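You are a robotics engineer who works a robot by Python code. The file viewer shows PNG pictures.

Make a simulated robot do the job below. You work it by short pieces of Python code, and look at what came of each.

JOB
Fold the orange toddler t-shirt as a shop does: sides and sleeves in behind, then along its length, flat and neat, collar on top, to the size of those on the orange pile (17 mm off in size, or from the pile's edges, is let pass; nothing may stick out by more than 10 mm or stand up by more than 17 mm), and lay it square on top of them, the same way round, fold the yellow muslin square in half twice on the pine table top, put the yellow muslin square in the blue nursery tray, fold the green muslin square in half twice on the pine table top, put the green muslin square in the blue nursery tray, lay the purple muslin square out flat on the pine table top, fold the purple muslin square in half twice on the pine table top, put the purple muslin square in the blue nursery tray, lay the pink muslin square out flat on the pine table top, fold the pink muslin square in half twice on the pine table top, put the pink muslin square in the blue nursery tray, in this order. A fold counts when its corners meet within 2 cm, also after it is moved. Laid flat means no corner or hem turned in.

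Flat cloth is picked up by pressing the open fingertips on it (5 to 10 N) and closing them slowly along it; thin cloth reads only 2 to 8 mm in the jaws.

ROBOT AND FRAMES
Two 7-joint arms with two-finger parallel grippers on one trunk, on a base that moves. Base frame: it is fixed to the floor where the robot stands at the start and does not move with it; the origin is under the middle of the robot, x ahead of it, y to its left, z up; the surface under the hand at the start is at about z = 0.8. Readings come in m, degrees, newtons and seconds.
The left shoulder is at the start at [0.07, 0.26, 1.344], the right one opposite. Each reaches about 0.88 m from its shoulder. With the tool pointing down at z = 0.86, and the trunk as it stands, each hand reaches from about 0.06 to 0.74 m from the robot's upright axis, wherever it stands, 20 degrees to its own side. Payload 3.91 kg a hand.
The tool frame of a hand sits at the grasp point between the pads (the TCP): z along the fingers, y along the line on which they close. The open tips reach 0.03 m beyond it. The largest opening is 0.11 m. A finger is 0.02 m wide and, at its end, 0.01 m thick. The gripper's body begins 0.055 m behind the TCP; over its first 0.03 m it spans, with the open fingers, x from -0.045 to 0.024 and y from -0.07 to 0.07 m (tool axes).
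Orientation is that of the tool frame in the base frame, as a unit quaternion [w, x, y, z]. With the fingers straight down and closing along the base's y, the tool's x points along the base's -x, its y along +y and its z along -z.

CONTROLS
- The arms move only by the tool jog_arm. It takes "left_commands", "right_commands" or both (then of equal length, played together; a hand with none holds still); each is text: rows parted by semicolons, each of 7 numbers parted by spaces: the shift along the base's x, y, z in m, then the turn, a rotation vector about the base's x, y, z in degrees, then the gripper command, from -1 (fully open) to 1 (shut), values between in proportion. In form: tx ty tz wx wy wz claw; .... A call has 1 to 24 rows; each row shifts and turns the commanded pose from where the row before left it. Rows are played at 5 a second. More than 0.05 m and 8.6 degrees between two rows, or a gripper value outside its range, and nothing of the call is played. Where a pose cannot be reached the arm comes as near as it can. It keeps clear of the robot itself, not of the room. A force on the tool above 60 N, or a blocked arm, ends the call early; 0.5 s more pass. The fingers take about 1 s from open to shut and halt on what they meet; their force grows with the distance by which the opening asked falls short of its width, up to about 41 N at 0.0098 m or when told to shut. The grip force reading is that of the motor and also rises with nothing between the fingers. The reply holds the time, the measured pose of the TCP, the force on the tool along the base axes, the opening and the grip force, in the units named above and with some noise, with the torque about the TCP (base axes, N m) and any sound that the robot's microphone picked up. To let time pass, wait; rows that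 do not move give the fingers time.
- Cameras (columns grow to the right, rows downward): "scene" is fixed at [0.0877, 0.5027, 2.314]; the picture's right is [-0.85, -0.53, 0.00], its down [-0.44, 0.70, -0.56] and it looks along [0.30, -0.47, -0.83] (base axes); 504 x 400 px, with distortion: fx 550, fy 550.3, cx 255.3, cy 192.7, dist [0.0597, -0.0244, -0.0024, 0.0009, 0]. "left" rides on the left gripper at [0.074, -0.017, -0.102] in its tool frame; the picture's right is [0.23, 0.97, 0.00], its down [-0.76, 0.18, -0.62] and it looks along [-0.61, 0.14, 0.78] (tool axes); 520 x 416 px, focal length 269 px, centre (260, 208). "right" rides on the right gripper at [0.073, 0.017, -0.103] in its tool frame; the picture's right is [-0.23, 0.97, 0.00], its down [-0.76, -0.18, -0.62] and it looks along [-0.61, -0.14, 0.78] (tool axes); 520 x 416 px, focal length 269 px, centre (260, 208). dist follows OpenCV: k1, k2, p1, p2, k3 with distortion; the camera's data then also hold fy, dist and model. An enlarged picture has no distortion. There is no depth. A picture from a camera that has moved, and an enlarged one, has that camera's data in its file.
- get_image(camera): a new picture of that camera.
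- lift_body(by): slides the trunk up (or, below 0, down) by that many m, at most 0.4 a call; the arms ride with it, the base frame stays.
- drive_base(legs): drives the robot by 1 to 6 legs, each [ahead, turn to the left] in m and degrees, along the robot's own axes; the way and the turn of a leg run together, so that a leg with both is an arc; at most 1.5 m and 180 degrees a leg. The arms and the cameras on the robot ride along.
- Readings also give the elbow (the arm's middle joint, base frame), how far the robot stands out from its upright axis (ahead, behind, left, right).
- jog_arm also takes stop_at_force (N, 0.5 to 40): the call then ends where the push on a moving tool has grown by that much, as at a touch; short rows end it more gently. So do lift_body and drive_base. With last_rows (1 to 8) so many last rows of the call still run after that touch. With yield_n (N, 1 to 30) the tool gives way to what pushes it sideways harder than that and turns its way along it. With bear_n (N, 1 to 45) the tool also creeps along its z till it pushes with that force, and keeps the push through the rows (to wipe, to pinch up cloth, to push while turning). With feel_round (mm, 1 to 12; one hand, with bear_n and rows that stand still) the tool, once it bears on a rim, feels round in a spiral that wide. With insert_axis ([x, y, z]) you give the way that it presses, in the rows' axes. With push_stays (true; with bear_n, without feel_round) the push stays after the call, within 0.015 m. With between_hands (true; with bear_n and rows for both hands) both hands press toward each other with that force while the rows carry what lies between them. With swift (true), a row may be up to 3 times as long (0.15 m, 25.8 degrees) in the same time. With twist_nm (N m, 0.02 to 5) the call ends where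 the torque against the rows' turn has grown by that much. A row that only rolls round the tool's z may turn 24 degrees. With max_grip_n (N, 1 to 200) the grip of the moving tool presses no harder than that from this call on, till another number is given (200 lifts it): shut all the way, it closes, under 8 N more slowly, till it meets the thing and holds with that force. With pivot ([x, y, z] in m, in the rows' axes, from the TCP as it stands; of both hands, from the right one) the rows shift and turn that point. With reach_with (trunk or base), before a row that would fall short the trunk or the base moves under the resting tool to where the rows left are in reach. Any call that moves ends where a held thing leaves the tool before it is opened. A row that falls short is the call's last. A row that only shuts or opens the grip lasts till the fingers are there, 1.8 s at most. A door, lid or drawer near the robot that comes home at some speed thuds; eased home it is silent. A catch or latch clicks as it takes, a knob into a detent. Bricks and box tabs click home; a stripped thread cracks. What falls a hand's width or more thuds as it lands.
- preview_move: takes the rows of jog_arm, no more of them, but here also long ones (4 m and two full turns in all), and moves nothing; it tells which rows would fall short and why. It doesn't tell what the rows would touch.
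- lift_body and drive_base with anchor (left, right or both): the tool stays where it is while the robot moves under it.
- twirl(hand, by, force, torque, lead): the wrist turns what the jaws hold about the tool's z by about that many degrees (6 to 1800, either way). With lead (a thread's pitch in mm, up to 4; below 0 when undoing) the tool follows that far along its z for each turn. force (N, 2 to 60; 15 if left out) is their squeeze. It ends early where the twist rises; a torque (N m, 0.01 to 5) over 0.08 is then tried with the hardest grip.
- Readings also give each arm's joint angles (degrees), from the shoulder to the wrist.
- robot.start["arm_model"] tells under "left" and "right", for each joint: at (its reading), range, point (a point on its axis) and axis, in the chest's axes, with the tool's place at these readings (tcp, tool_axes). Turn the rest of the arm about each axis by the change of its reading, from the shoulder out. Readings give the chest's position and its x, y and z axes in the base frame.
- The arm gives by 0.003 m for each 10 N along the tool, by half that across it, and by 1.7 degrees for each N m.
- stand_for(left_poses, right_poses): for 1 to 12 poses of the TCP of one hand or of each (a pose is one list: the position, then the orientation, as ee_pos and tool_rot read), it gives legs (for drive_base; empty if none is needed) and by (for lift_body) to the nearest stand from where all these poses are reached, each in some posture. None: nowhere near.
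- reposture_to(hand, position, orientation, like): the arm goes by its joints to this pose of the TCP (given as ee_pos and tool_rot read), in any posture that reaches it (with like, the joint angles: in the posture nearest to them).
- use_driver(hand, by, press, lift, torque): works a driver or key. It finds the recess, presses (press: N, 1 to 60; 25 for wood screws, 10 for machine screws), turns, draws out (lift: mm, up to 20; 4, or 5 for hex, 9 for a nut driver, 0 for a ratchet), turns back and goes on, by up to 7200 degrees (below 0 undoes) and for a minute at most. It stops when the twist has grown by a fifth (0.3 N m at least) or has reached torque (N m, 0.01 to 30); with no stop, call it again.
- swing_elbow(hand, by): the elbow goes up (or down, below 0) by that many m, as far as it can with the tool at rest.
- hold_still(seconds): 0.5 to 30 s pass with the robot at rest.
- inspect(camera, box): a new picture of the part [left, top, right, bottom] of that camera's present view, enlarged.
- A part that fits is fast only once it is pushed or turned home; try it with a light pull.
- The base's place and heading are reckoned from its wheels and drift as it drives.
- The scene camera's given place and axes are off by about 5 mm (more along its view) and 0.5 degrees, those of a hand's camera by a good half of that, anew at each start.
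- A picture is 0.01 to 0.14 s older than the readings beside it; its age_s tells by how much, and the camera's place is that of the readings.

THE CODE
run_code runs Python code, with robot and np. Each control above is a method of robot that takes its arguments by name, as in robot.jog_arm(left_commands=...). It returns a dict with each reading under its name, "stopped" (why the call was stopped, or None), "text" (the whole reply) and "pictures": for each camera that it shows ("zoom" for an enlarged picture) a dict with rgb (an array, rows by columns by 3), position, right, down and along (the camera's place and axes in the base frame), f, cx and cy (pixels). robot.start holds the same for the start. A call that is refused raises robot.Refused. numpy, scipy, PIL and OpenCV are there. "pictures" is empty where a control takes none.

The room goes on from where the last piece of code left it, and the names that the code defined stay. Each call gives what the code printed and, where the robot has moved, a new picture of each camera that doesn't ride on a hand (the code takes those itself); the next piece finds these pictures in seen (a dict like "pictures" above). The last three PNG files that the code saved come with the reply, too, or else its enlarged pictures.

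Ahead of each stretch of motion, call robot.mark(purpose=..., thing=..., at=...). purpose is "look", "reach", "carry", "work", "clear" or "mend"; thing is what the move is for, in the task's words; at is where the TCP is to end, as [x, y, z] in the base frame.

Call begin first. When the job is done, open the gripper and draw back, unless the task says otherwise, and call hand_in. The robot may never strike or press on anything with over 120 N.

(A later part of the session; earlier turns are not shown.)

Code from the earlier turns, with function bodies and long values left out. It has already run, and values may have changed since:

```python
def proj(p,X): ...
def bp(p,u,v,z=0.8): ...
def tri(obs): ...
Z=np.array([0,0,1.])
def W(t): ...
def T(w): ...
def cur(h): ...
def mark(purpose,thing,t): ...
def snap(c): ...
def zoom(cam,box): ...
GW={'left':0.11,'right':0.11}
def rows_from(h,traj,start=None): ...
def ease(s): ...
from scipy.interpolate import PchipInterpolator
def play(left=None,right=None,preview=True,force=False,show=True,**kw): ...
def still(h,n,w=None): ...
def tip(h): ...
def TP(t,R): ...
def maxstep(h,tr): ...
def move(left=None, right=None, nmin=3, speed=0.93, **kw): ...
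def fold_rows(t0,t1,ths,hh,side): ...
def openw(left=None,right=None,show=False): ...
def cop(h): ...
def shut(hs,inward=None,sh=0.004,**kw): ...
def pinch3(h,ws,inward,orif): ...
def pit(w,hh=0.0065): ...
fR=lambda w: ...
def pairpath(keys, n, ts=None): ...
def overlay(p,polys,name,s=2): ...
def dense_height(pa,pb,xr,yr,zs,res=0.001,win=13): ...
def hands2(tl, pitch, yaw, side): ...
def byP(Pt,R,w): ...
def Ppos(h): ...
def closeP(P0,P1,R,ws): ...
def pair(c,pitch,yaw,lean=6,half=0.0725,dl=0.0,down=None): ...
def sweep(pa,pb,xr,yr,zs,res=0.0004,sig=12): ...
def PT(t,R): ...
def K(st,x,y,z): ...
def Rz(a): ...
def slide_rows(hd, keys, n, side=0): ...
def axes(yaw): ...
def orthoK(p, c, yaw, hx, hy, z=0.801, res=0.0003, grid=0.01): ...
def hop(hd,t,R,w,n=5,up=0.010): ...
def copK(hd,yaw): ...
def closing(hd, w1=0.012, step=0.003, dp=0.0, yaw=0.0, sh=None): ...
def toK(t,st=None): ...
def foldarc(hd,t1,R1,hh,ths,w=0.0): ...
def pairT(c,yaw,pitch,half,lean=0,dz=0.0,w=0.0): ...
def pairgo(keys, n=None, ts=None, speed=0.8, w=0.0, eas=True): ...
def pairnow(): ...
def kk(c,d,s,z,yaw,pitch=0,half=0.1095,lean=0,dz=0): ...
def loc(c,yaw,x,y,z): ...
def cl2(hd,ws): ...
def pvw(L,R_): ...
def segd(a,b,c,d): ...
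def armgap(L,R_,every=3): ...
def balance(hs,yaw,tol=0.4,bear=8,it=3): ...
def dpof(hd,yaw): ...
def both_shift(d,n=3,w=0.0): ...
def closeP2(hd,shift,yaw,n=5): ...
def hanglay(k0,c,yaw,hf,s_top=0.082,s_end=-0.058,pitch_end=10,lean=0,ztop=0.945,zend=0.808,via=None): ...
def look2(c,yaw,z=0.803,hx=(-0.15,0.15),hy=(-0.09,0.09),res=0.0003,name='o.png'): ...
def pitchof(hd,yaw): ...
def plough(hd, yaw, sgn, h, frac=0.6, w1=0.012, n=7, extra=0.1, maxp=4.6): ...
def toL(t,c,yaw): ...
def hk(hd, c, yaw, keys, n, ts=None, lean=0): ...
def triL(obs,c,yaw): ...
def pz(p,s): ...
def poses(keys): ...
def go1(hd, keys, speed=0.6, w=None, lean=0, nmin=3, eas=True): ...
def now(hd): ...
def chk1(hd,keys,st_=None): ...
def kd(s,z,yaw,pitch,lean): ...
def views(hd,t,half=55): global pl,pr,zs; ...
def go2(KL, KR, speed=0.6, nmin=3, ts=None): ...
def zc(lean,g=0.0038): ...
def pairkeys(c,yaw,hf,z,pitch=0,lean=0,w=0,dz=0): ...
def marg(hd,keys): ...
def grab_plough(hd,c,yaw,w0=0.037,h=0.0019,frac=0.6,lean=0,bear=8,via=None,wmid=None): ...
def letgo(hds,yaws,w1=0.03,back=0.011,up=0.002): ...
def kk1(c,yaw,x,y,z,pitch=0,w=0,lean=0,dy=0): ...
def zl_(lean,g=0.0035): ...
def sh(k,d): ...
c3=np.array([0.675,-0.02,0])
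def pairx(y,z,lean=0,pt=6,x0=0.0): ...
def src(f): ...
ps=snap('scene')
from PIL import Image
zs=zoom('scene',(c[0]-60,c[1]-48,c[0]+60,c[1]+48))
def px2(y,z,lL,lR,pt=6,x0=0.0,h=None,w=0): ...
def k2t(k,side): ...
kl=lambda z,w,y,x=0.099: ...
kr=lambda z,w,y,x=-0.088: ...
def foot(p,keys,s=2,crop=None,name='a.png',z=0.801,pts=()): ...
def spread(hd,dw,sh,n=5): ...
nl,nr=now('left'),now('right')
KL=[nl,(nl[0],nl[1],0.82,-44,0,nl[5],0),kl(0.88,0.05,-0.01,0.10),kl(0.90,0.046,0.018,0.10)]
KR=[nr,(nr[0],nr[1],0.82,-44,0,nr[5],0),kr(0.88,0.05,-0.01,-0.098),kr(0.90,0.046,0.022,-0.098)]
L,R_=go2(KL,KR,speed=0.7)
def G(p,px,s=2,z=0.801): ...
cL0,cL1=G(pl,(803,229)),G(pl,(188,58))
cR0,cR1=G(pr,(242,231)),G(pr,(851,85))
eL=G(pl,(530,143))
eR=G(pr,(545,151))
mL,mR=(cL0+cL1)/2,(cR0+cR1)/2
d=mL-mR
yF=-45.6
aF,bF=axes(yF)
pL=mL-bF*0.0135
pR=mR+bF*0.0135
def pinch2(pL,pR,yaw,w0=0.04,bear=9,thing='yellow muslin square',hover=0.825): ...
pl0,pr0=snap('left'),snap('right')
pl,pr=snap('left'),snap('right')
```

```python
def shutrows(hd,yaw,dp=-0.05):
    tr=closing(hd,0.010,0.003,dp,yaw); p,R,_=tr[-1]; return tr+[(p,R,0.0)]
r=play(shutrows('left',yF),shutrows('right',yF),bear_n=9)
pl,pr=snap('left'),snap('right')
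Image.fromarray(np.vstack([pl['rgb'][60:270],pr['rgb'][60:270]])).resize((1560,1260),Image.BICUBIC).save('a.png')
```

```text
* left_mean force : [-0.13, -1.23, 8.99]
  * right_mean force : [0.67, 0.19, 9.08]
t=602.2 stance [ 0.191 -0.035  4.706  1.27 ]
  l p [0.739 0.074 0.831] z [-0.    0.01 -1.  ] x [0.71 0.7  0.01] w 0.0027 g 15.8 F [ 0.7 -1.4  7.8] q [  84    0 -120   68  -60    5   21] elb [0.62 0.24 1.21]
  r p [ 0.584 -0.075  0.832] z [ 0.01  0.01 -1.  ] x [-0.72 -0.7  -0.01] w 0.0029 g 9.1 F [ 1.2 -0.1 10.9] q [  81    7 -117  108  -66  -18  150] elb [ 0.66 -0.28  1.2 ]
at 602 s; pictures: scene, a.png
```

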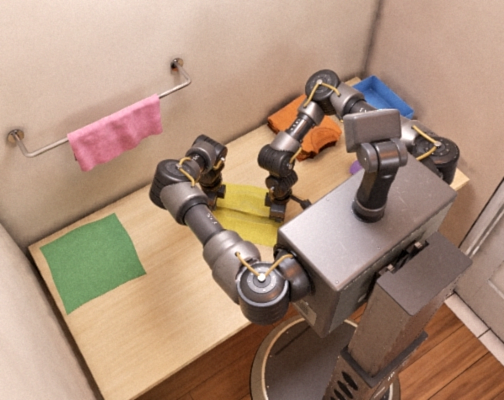

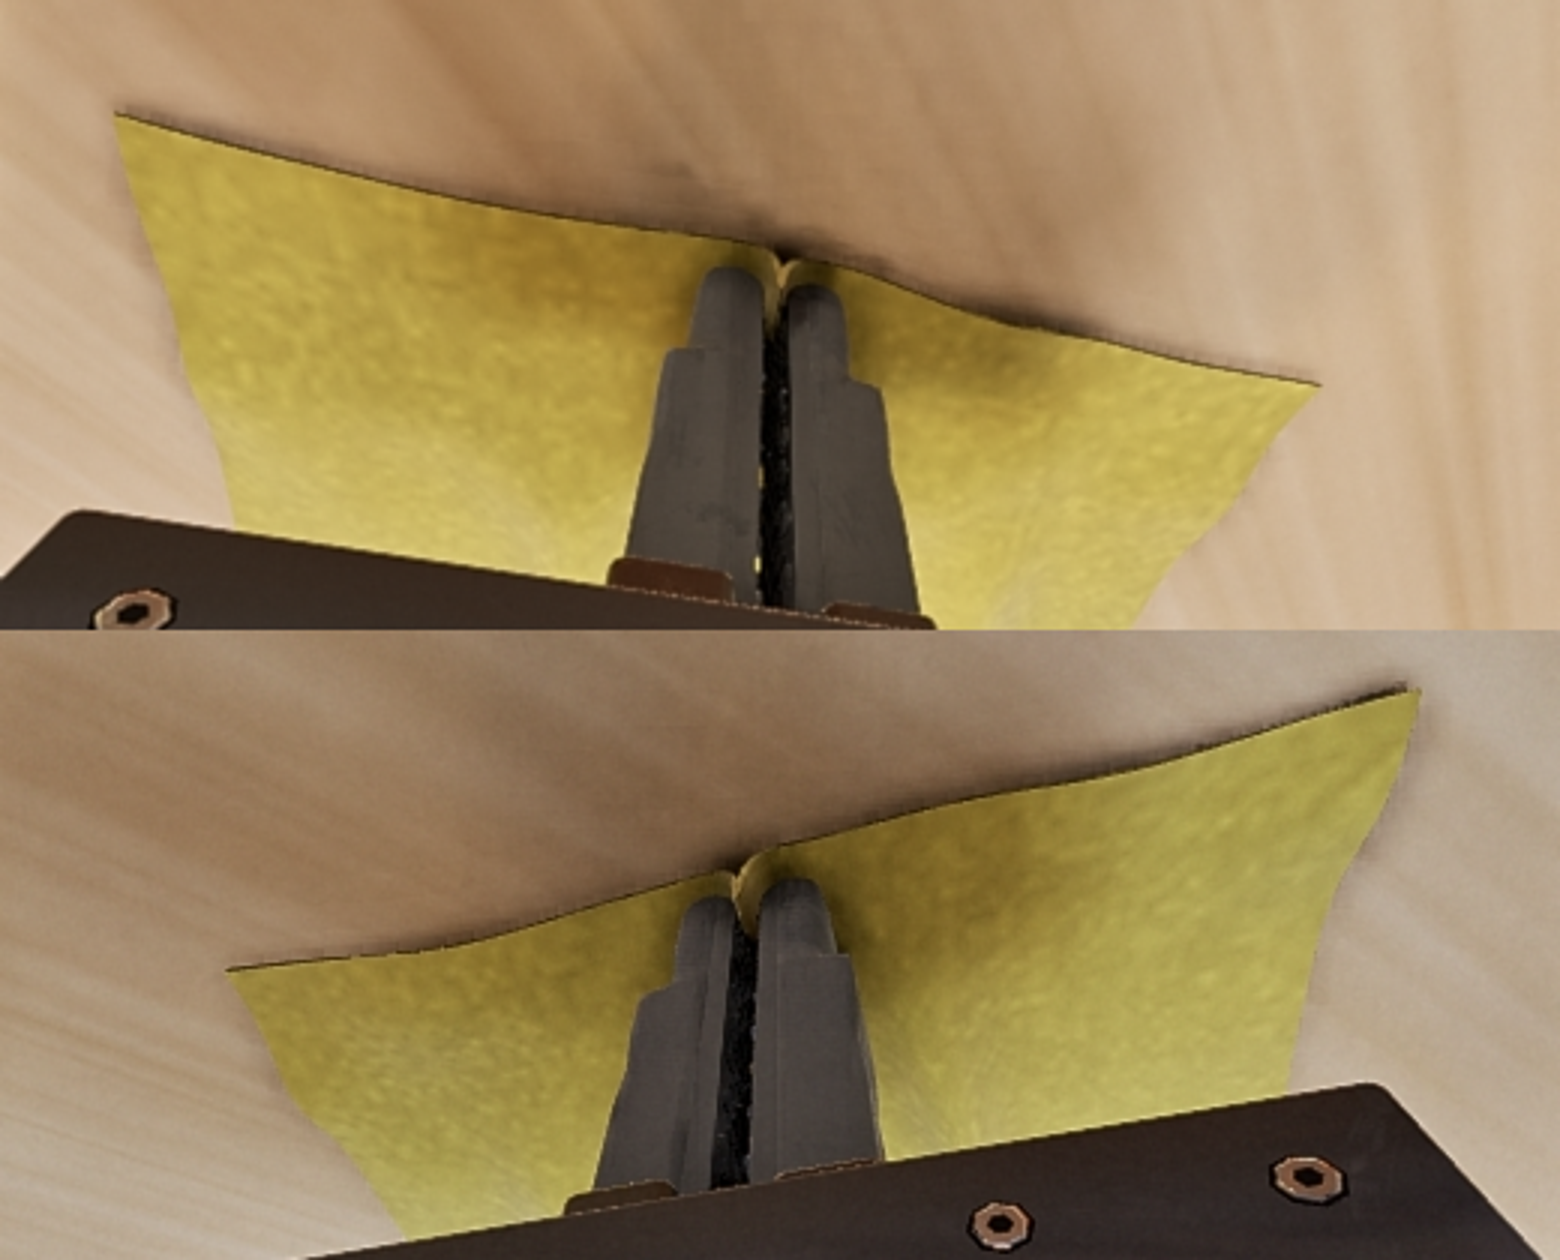

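```python
def G3(p,px,y0,z=0.801): return T(bp(p,*pz((px[0],px[1]+y0),3),z))
for hd,p,pxs,y0 in (('left',pl,[(116,113),(1322,385)],180),('right',pr,[(227,970),(1420,690)],180-630)):
    t=tip(hd); print(hd,[toL(G3(p,px,y0),t,yF)[:2]*1000 for px in pxs])
hf=np.linalg.norm(tip('left')-tip('right'))/2; print(hf)
cm=(tip('left')+tip('right'))/2
cL=np.array([0.70,0.03,0.8]); yL=22; aL,bL=axes(yL)
def pk(c,yaw,s,z,p,hf,ln=0,w=0): return pairkeys(np.array(c)+axes(yaw)[0]*s,yaw,hf,z,p,ln,w)
up=[pk(cm,yF,0,0.83,0,hf-0.0005),pk(cm,yF+3,0,0.89,0,hf-0.001),pk(cm+(cL-cm)*0.2,yF+12,0,0.945,2,hf-0.001),pk(cm+(cL-cm)*0.7,-5,0.04,0.96,12,hf-0.001),pk(cL,yL,0.088,0.94,25,hf-0.001)]
KL=[now('left')]+[p[0] for p in up]; KR=[now('right')]+[p[1] for p in up]
print(marg('left',KL),marg('right',KR))
L,R_=go2(KL,KR,speed=0.7); print(len(L),pvw(L,R_))
sp=[np.linalg.norm((l[0]+0.03*l[1][:,2])-(r[0]+0.03*r[1][:,2])) for l,r in zip(L,R_)]; print(np.round(sp,4))
```

```text
left [array([-105.9,   14.4]), array([106. ,  12.8])]
right [array([102.1, -16.4]), array([-106.6,  -17.6])]
0.10765763407388233
([14, 15, 16, 17, 17, 13], [13, 18, 28, 41, 73, 109]) ([13, 13, 15, 16, 16, 20], [148, 151, 154, 146, 103, 55])
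24 every row is in reach
[0.215 0.215 0.214 0.214 0.214 0.213 0.213 0.213 0.213 0.213 0.212 0.21  0.209 0.209 0.211 0.215 0.217 0.217 0.216 0.215 0.214 0.214 0.213 0.213]
at 602 s; pictures: scene
```

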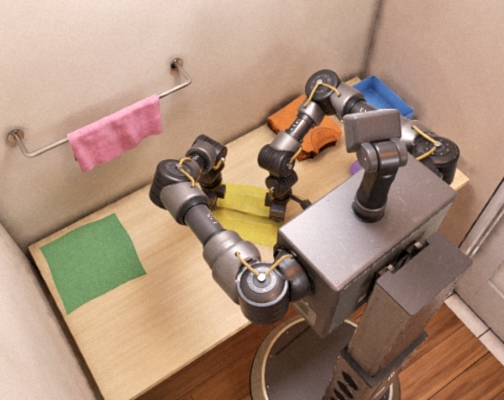

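```python
def pairnow():
    l,r_=now('left'),now('right'); d=np.array(l[:3])-np.array(r_[:3]); c=(np.array(l[:3])+np.array(r_[:3]))/2
    return [c[0],c[1],c[2],np.degrees(np.arctan2(d[1],d[0]))-90,(l[4]+r_[4])/2,np.linalg.norm(d[:2])/2,l[6],r_[6],l[5]]
def gopair(keys,speed=0.6,nmin=3,ts=None):
    # keys: (u,v,z,yaw,pitch,half spacing,lean left,lean right,w); the first is the present state
    A=np.array(keys,float); l,r_=now('left'),now('right')
    def two(k):
        b=axes(k[3])[1]; return [(*(k[:3]+b*k[5]),k[3],k[4],k[8],k[6]),(*(k[:3]-b*k[5]),k[3],k[4],k[8],k[7])]
    off=[np.array(x,float)-np.array(y,float) for x,y in zip((l,r_),two(A[0]))]
    if ts is None:
        d=np.diff(A,axis=0); dd=np.maximum(np.linalg.norm(d[:,:3],axis=1)+np.abs(np.radians(d[:,3]))*A[1:,5]*0.5,np.abs(d[:,[3,4,6,7]]).max(1)*0.004)+1e-4; ts=np.r_[0,np.cumsum(dd)/dd.sum()]
    f=PchipInterpolator(ts,A)
    for n in range(nmin,90):
        o=[[],[]]; ks=[[],[]]
        for i in range(1,n+1):
            e=ease(i/n); kk=two(f(e))
            for s in (0,1):
                k=np.array(kk[s])+off[s]*max(0,1-e/0.3); o[s].append(k2t(k,s)); ks[s].append(k)
        if max(maxstep('left',o[0]),maxstep('right',o[1]))<speed: break
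    return o[0],o[1]
def PK(c,yaw,s,z,p,hf,lL=0,lR=None,w=0):
    q=np.array([c[0],c[1],0])+axes(yaw)[0]*s; return [q[0],q[1],z,yaw,p,hf,lL,lL if lR is None else lR,w]
h1=hf-0.001
keys=[pairnow(),PK(cm,yF,0,0.83,0,hf-0.0005),PK(cm,yF+2,0,0.89,0,h1),PK(cm+(cL-cm)*0.2,yF+12,0,0.945,2,h1),PK(cm+(cL-cm)*0.7,-5,0.04,0.96,12,h1),PK(cL,yL,0.088,0.945,25,h1)]
L,R_=gopair(keys,speed=0.7); print(len(L),pvw(L,R_))
mark('work','yellow muslin square',L[-1][0])
r=play(L,R_)
def both(t,half=60,rows=(0,416)):
    global pl,pr,zs
    pl,pr=snap('left'),snap('right'); a,b=rows
    Image.fromarray(np.hstack([pl['rgb'][a:b],pr['rgb'][a:b]])).resize((2080,(b-a)*2),Image.BICUBIC).save('a.png')
    c=proj(ps,W(np.array(t,float))); zs=zoom('scene',(c[0]-half,c[1]-half*0.8,c[0]+half,c[1]+half*0.8))
    Image.fromarray(zs['rgb']).resize((907,int(zs['rgb'].shape[0]*1.8)),Image.BICUBIC).save('b.png')
both((0.77,0.06,0.88),rows=(0,300))
```

```text
24 every row is in reach
t=607.5 stance [ 0.193 -0.035  4.706  1.271]
  l p [0.73  0.158 0.968] z [ 0.39  0.16 -0.91] x [-0.37  0.93  0.  ] w 0.0027 g 16.0 F [ 0.5 -0.1 -0.4] q [  99   14 -117  106  -72  -22  110] elb [0.61 0.32 1.32]
  r p [ 0.811 -0.042  0.969] z [ 0.4   0.15 -0.91] x [ 0.37 -0.93  0.01] w 0.0029 g 8.8 F [-0.3  0.2 -0.4] q [ 100    8 -120   90  -51  -13   64] elb [ 0.66 -0.28  1.32]
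at 608 s; pictures: scene, b.png
```

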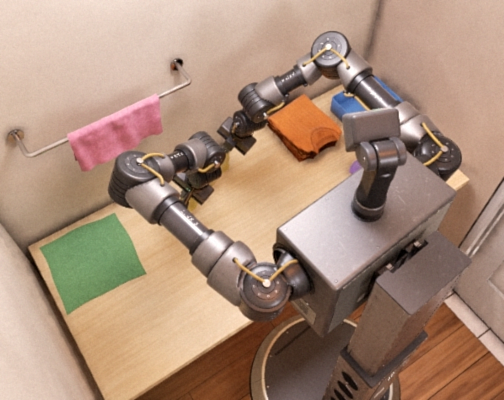

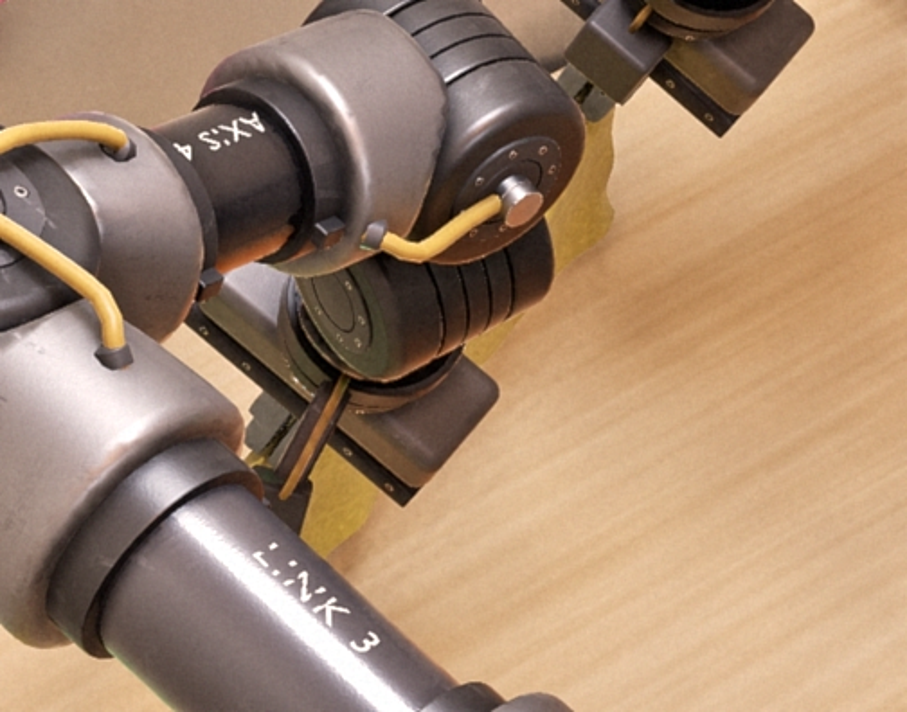

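```python
def both(t,half=60,rows=(0,300),scene=True):
    global pl,pr,zs
    pl,pr=snap('left'),snap('right'); a,b=rows
    Image.fromarray(pl['rgb'][a:b]).resize((1040,(b-a)*2),Image.BICUBIC).save('a.png')
    Image.fromarray(pr['rgb'][a:b]).resize((1040,(b-a)*2),Image.BICUBIC).save('c.png')
    if scene:
        c=proj(ps,W(np.array(t,float))); zs=zoom('scene',(c[0]-half,c[1]-half*0.8,c[0]+half,c[1]+half*0.8))
        Image.fromarray(zs['rgb']).resize((907,int(zs['rgb'].shape[0]*1.8)),Image.BICUBIC).save('b.png')
both(None,scene=False)
```

```text
at 608 s; pictures: a.png, c.png
```

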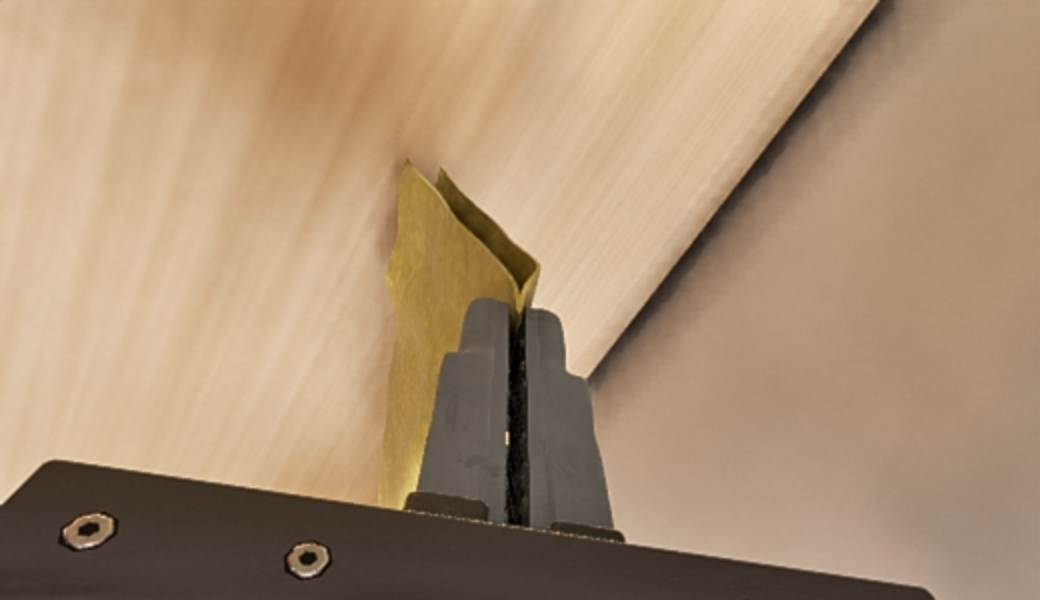

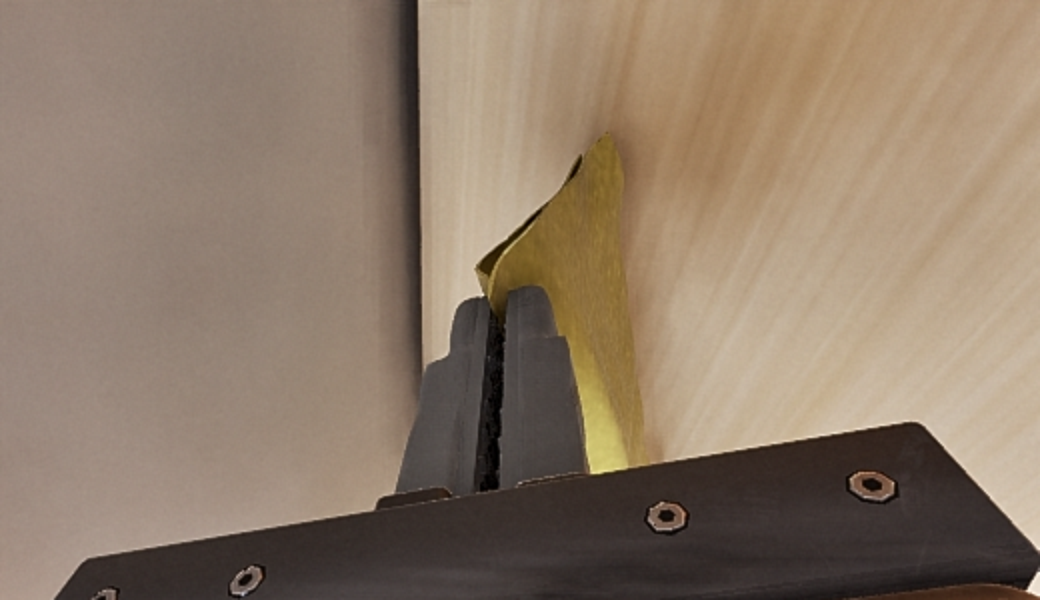

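```python
prof=[(0.086,0.925,27),(0.064,0.908,29),(0.03,0.887,30),(-0.008,0.853,32),(-0.035,0.824,34),(-0.05,0.809,35)]
keys=[pairnow()]+[PK(cL,yL,s,z,p,h1) for s,z,p in prof]
L,R_=gopair(keys,speed=0.35); print(len(L),pvw(L,R_))
mark('work','yellow muslin square',L[-1][0])
r=play(L,R_)
both((0.70,0.03,0.80))
```

```text
16 every row is in reach
t=612.0 stance [ 0.193 -0.035  4.706  1.27 ]
  l p [0.598 0.103 0.833] z [ 0.53  0.21 -0.82] x [-0.37  0.93 -0.  ] w 0.0027 g 15.5 F [0.6 0.3 0. ] q [  83  -14 -138  114  -83  -43  158] elb [0.61 0.15 1.2 ]
  r p [ 0.677 -0.094  0.833] z [ 0.53  0.22 -0.82] x [ 0.38 -0.93 -0.  ] w 0.0029 g 9.4 F [ 0.3  0.8 -0.2] q [  79   18 -124  112  -42  -56   63] elb [ 0.65 -0.35  1.18]
at 612 s; pictures: scene, a.png, c.png, b.png
```

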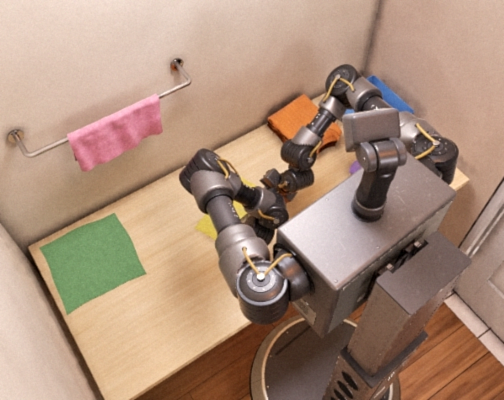

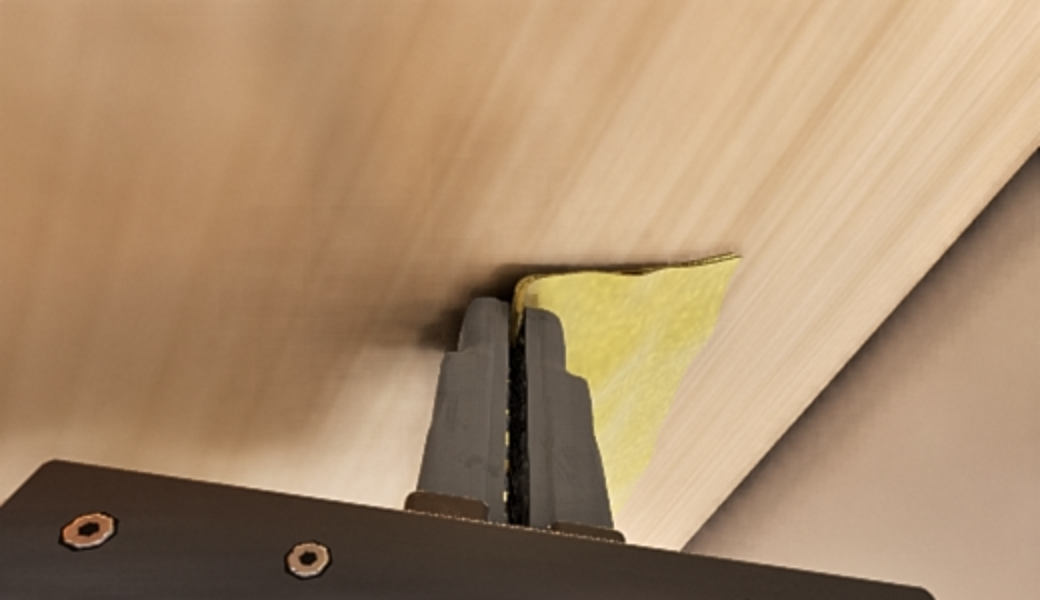

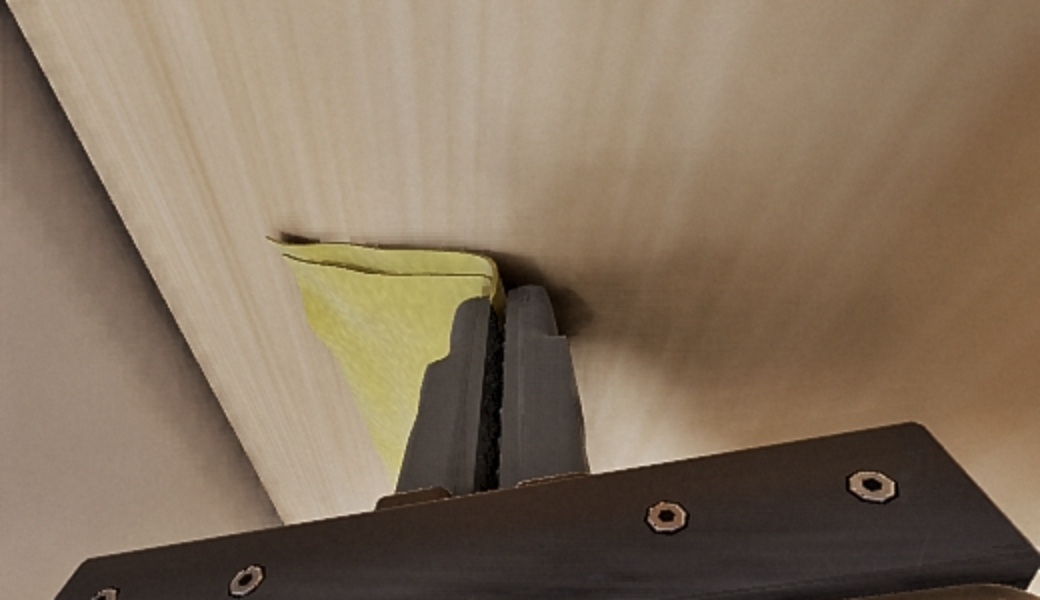

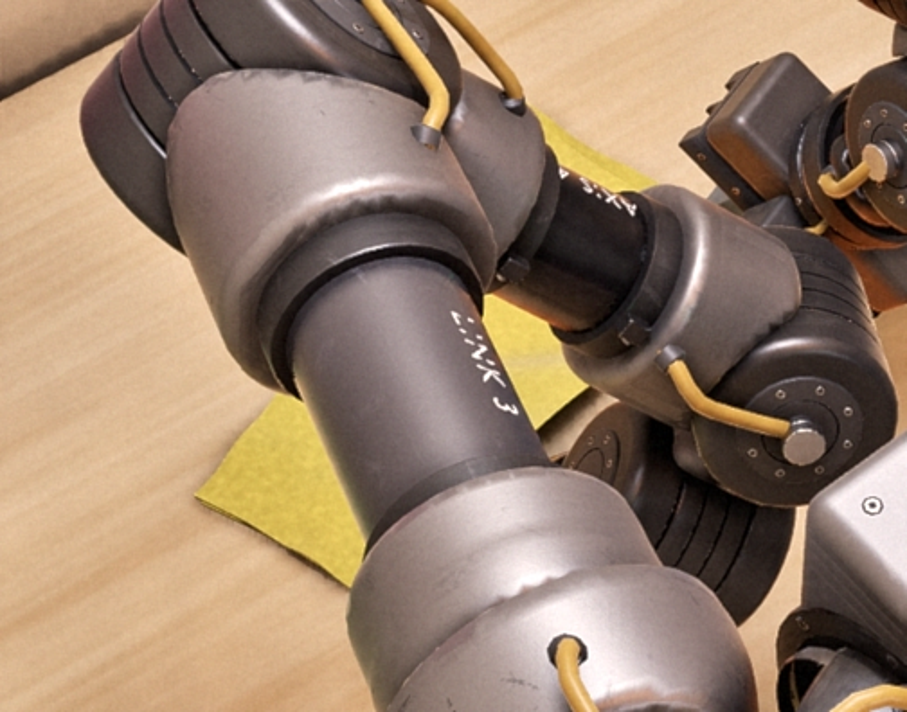

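```python
for n,p,px,z in (('Rb',pr,(267,237),0.804),('Rb',pr,(267,237),0.801),('Rt',pr,(283,255),0.803),('Rt',pr,(283,255),0.806),('Lb',pl,(733,252),0.801),('Lt',pl,(740,257),0.802),('Rb mid',pr,(400,248),0.801),('Rt mid',pr,(400,275),0.803),('Rt near',pr,(485,275),0.806),('Rb near',pr,(485,255),0.804)):
    print(n,toL(G(p,px,2,z),cL,yL)*1000)
Image.fromarray(pr['rgb'][100:220,115:295]).resize((1260,840),Image.BICUBIC).save('a.png')
```

```text
Rb [  62.5 -127.2  804. ]
Rb [  68.5 -125.8  801. ]
Rt [  59.9 -119.8  803. ]
Rt [  54.  -121.4  806. ]
Lb [ 52.  124.7 801. ]
Lt [ 56.5 123.  802. ]
Rb mid [  -6.3 -124.1  801. ]
Rt mid [  -3.9 -115.8  803. ]
Rt near [ -43.1 -120.   806. ]
Rb near [ -43.2 -124.8  804. ]
at 612 s; pictures: a.png
```

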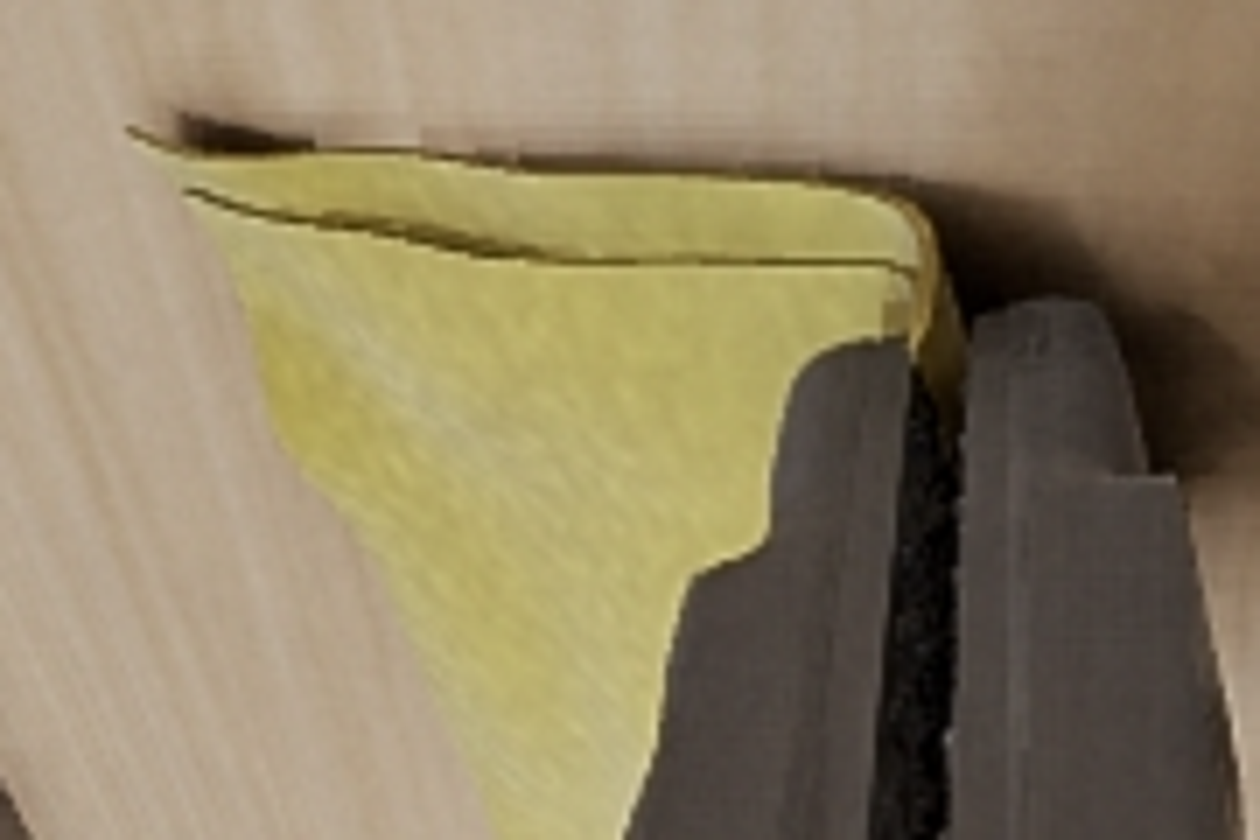

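```python
def relrows(hd,yaw,w1=0.026,back=0.02,up=0.003):
    k=now(hd); R=cur(hd)[1]; t=tip(hd); a=axes(yaw)[0]; p=np.radians(k[4]); e=a*np.cos(p)+Z*np.sin(p)
    out=[(TP(t+e*(w-0.003)/2-a*b_+Z*u_,R),R,w) for w,b_,u_ in ((w1*0.5,0.002,0.0),(w1,back*0.35,0.0005),(w1,back*0.7,up*0.5),(w1,back,up))]
    return out
L,R_=relrows('left',yL),relrows('right',yL)
mark('clear','yellow muslin square',L[-1][0])
r=play(L,R_)
both((0.70,0.03,0.80),scene=False)
```

```text
t=613.3 stance [ 0.193 -0.035  4.706  1.27 ]
  l p [0.588 0.1   0.843] z [ 0.53  0.22 -0.82] x [-0.37  0.93  0.  ] w 0.0256 g 0.0 F [ 0.6  0.1 -0.3] q [  85  -18 -141  116  -82  -40  164] elb [0.6  0.12 1.22]
  r p [ 0.668 -0.098  0.844] z [ 0.53  0.22 -0.82] x [ 0.38 -0.93 -0.  ] w 0.0258 g 0.0 F [ 0.2  0.4 -0.5] q [  79   18 -123  115  -46  -57   67] elb [ 0.65 -0.35  1.19]
at 613 s; pictures: scene, a.png, c.png
```

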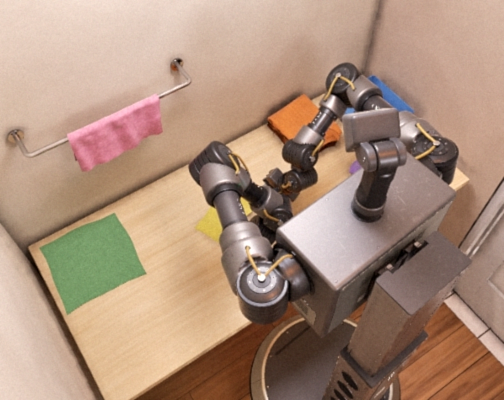

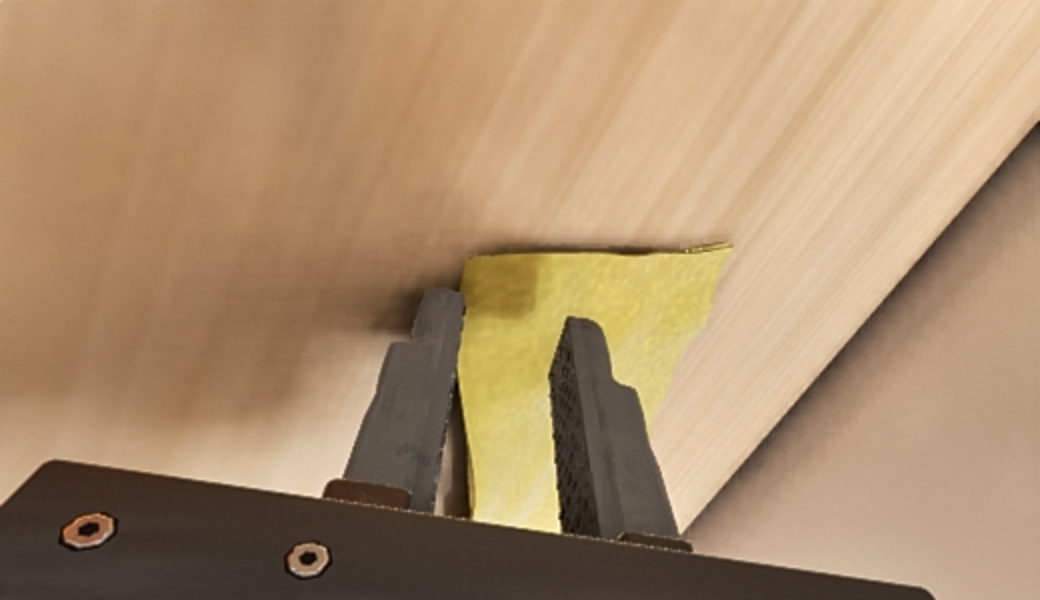

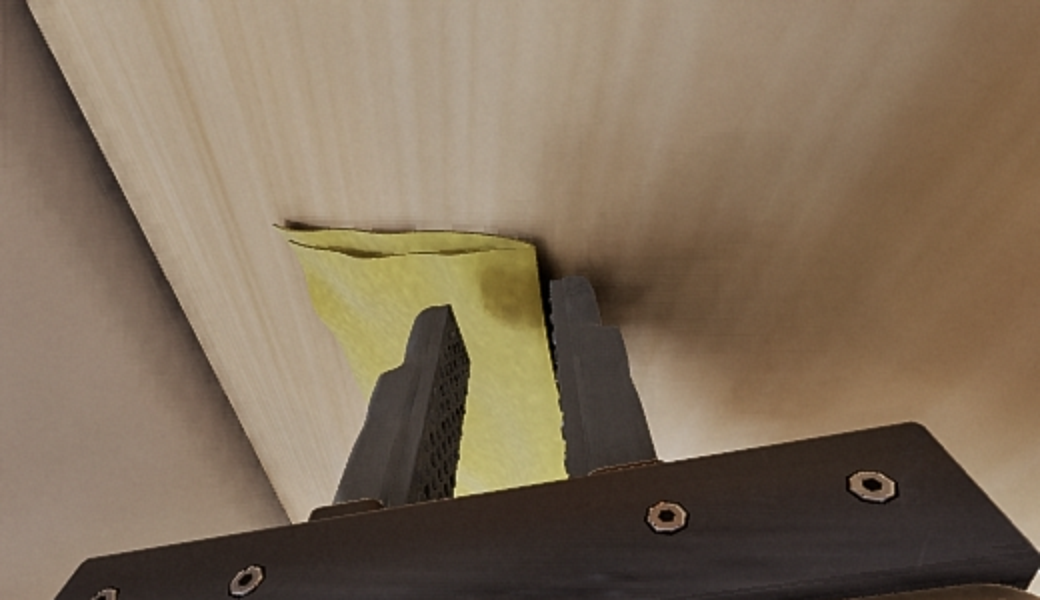

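```python
k0=pairnow(); print(np.round(k0,3))
y2_=yL-90
cc=cL+aL*0.022
keys=[k0,PK(cL,yL,-0.066,0.84,30,0.107,0,0,0.035),PK(cL,yL-10,-0.045,0.885,15,0.104,2,0,0.045),PK(cL+aL*0.0,-25,0,0.905,3,0.095,5,0,0.052),PK(cc,y2_,0,0.90,0,0.076,9,0,0.054)]
L,R_=gopair(keys,speed=0.85); print(len(L),pvw(L,R_))
armgap(L,R_)
```

```text
[ 0.644  0.007  0.818 21.961 34.946  0.106 -0.117  0.112  0.026]
21 every row is in reach
0 wrist 0.214 fore 0.214 [  86.  -15. -138.  118.  -83.  -39.  162.] [  73.   22. -109.  116.  -59.  -57.   66.]
3 wrist 0.215 fore 0.215 [  93.    1. -126.  123.  -73.  -33.  137.] [  85.   15. -112.  115.  -68.  -36.   84.]
6 wrist 0.215 fore 0.215 [  93.   18. -113.  114.  -66.  -18.   94.] [  94.    9. -115.  110.  -68.  -15.   98.]
9 wrist 0.212 fore 0.212 [  92.   18. -110.   96.  -65.   -2.   58.] [  96.    7. -114.  105.  -68.   -5.  116.]
12 wrist 0.206 fore 0.206 [  92.   11. -111.   77.  -66.   11.   29.] [  95.    4. -112.  102.  -69.   -1.  135.]
15 wrist 0.198 fore 0.195 [  92.    3. -115.   61.  -68.   21.    6.] [  93.    1. -110.   99.  -71.   -0.  152.]
18 wrist 0.190 fore 0.168 [  91.   -5. -120.   49.  -69.   29.  -11.] [  91.   -1. -107.   95.  -73.   -0.  163.]
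20 wrist 0.186 fore 0.154 [  91.   -8. -123.   45.  -69.   32.  -17.] [  90.   -2. -106.   93.  -74.   -1.  167.]
at 613 s; pictures: scene
```

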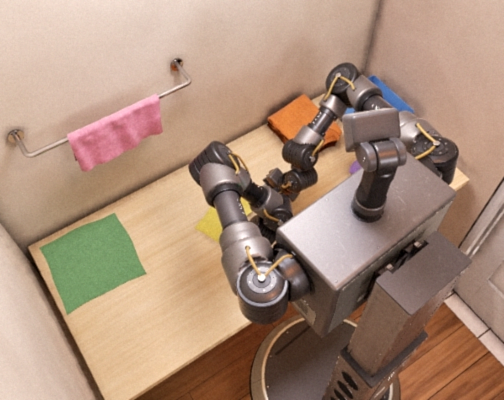

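```python
def pvk(KL,KR):
    return pvw([k2t(k,0) for k in KL] if KL else None,[k2t(k,1) for k in KR] if KR else None)
def kF(s,z,lean,w=0.05,p=0,y=0,yaw=None): return (*loc(cL,yL,s,y,z),y2_ if yaw is None else yaw,p,w,lean)
def two(k):
    k=np.array(k,float); b=axes(k[3])[1]; return [(*(k[:3]+b*k[5]),k[3],k[4],k[8],k[6]),(*(k[:3]-b*k[5]),k[3],k[4],k[8],k[7])]
pre=[two(k) for k in keys[1:]]
for ln in (16,19,22,25):
    KL=[p[0] for p in pre]+[kF(0.098,0.88,9),kF(0.09,0.86,9),kF(0.042,0.802,0),kF(0.042,0.83,12,0)]
    KR=[p[1] for p in pre]+[kF(-0.054,0.802,0),kF(-0.054,0.806,ln,0),kF(-0.054,0.806,ln,0),kF(-0.054,0.83,12,0)]
    print(ln,robot.preview_move(left_commands=';'.join(rows_from('left',[k2t(k,0) for k in KL])),right_commands=';'.join(rows_from('right',[k2t(k,1) for k in KR])))['text'])
```

```text
16 every row is in reach
19 every row is in reach
22 every row is in reach
25 every row is in reach
at 613 s; pictures: scene
```

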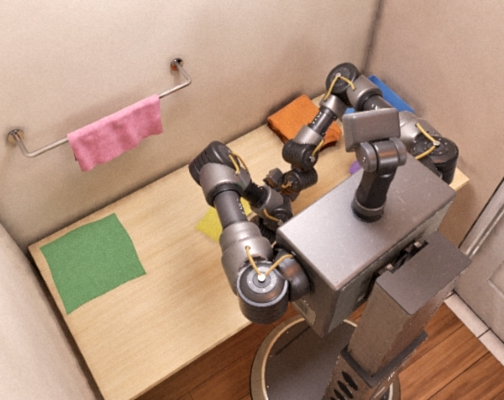

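```python
keys[-1]=PK(cL+aL*0.026,y2_,0,0.90,0,0.080,11,0,0.054)
L,R_=gopair(keys,speed=0.85)
mark('reach','yellow muslin square',R_[-1][0])
r=play(L,R_)
both((0.70,0.03,0.86))
```

```text
t=618.0 stance [ 0.193 -0.035  4.706  1.27 ]
  l p [0.803 0.071 0.93 ] z [-0.18 -0.07 -0.98] x [ 0.91  0.37 -0.19] w 0.0545 g 0.0 F [ 0.6 -0.1 -0.3] q [  94  -10 -137   45  -57   46   -9] elb [0.62 0.17 1.27]
  r p [0.649 0.01  0.929] z [-0.   -0.01 -1.  ] x [-0.93 -0.38  0.01] w 0.0528 g 0.2 F [-0.2  0.2 -0.4] q [  91   -3 -108   93  -72    0  168] elb [ 0.66 -0.21  1.27]
at 618 s; pictures: scene, a.png, c.png, b.png
```

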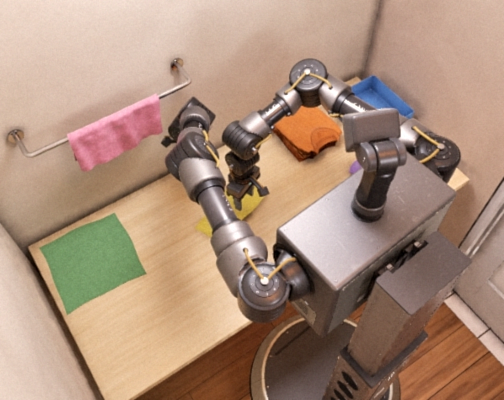

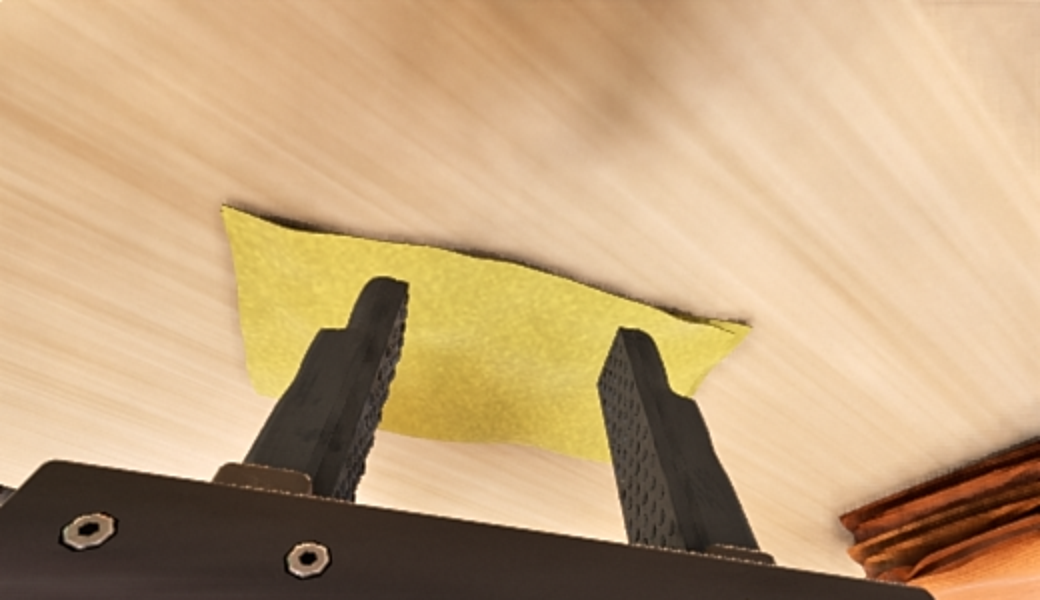

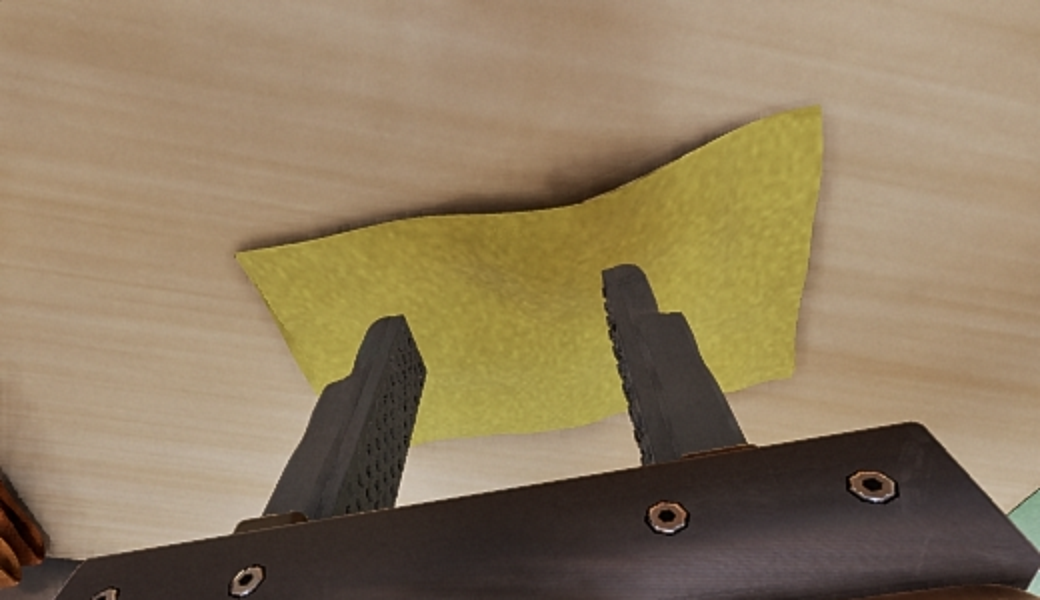

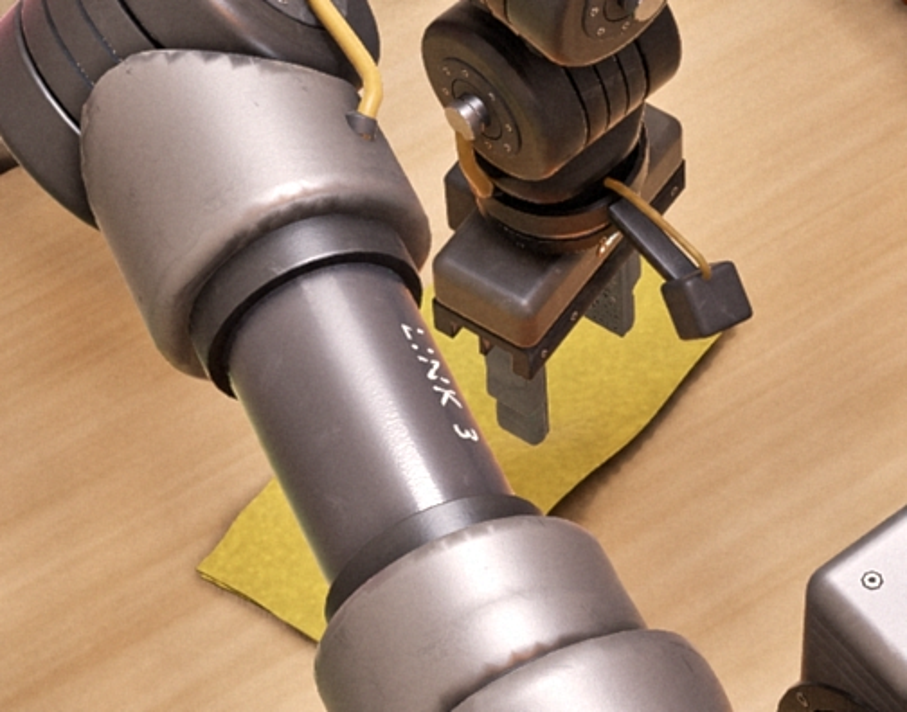

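```python
def TL(obs,c=None,yaw=None):
    X,e=tri([(p,*pz(px,s)) for p,px,s in obs]); return (toL(T(X),cL if c is None else c,yL if yaw is None else yaw)*1000).round(1),e
print('open L',TL([(pl,(222,207),2),(pr,(794,375),2)]))
print('spine L',TL([(pl,(254,390),2),(pr,(821,106),2)]))
print('spine mid',TL([(pl,(520,443),2),(pr,(530,211),2)]),TL([(pl,(460,441),2),(pr,(583,203),2)]))
for n,p,px,z in (('oL',pl,(222,207),0.802),('oRb',pl,(752,326),0.803),('oRt',pl,(735,333),0.803),('om',pl,(520,265),0.802),('sL',pr,(821,106),0.802),('sR',pr,(236,254),0.802),('sm',pr,(520,212),0.812),('sm2',pr,(420,217),0.806)):
    print(n,toL(G(p,px,2,z),cL,yL)*1000)
print(toL(tip('right'),cL,yL))
```

```text
open L (array([ 57.9, 120.5, 801.2]), [0.0004, 0.0004])
spine L (array([-64.6, 123.6, 797.4]), [0.0017, 0.0017])
spine mid (array([-52.5, -14.5, 811.4]), [0.0213, 0.0213]) (array([-55. ,  13.9, 817. ]), [0.0138, 0.0138])
oL [ 58.3 120.5 802. ]
oRb [  59.8 -125.7  803. ]
oRt [  53.6 -120.2  803. ]
om [ 63.3  -8.3 802. ]
sL [-66.  119.7 802. ]
sR [ -63.6 -124.1  802. ]
sm [-56.4   2.8 812. ]
sm2 [-61.8 -38.5 806. ]
[-0.054  0.     0.899]
at 618 s; pictures: none, as the robot has not moved
```

```python
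def down1(hd,p,yaw,w0,bear=10,hover=0.83,via=(),other=None,thing='yellow muslin square',zc_=0.805):
    keys=[now(hd)]+list(via)+[(p[0],p[1],hover,yaw,0,w0,0),(p[0],p[1],zc_,yaw,0,w0,0)]
    mark('reach',thing,np.array([p[0],p[1],0.832]))
    if other is None:
        tr=go1(hd,keys,speed=0.6); r=play(tr,None,show=False) if hd=='left' else play(None,tr,show=False)
    else:
        oh='right' if hd=='left' else 'left'; ko=[now(oh)]+list(other)
        L,R_=go2(*((keys,ko) if hd=='left' else (ko,keys)),speed=0.6); r=play(L,R_,show=False)
    if r is None: return
    P1(hd,still(hd,3),bear_n=bear); balance([hd],yaw,bear=bear,it=2); print(np.round(now(hd),4))
def P1(hd,tr,show=False,**k): return play(tr,None,show=show,**k) if hd=='left' else play(None,tr,show=show,**k)
def crows(hd,w1,yaw,step=0.003,sh=None):
    p,R=cur(hd); b=axes(yaw)[1]; ws=list(np.arange(GW[hd]-step,max(w1,0.0119)-1e-4,-step))+([0.0] if w1<0.012 else []); n=len(ws)
    sh=np.zeros(3) if sh is None else np.array(sh)
    return [(p+b*0.0003*((i+1)%2 if i<n-1 else 0)+sh*(i+1)/n,R,w) for i,w in enumerate(ws)]
pR=loc(cL,yL,-0.045,-0.0015,0.8); pL=loc(cL,yL,0.048,-0.0012,0.8)
down1('right',pR,y2_,0.054,other=[kF(0.11,0.87,11,0.054),kF(0.11,0.86,11,0.054)])
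pl0,pr0=snap('left'),snap('right')
r=P1('right',crows('right',0.033,y2_),bear_n=10,show=True)
both(None,scene=False)
Image.fromarray(np.vstack([pl0['rgb'][:300],pr0['rgb'][:300]])).resize((780,900),Image.BICUBIC).save('b.png')
```

```text
{'right': (array([0.011, 0.   ]), 11.8)}
[  0.659   0.011   0.802 -67.947  -0.122   0.054   0.456]
t=622.2 stance [ 0.192 -0.035  4.701  1.271]
  l p [0.807 0.073 0.889] z [-0.18 -0.07 -0.98] x [ 0.91  0.37 -0.19] w 0.0545 g 0.0 F [ 0.6 -0.3 -0.2] q [  88  -13 -143   36  -53   49  -10] elb [0.61 0.16 1.23]
  r p [0.659 0.011 0.833] z [ 0.01  0.01 -1.  ] x [-0.93 -0.38 -0.01] w 0.0308 g 0.4 F [ 0.3 -1.6 10. ] q [  81   -4 -115   81  -65   -6  159] elb [ 0.65 -0.2   1.2 ]
at 622 s; pictures: scene, a.png, c.png, b.png
```

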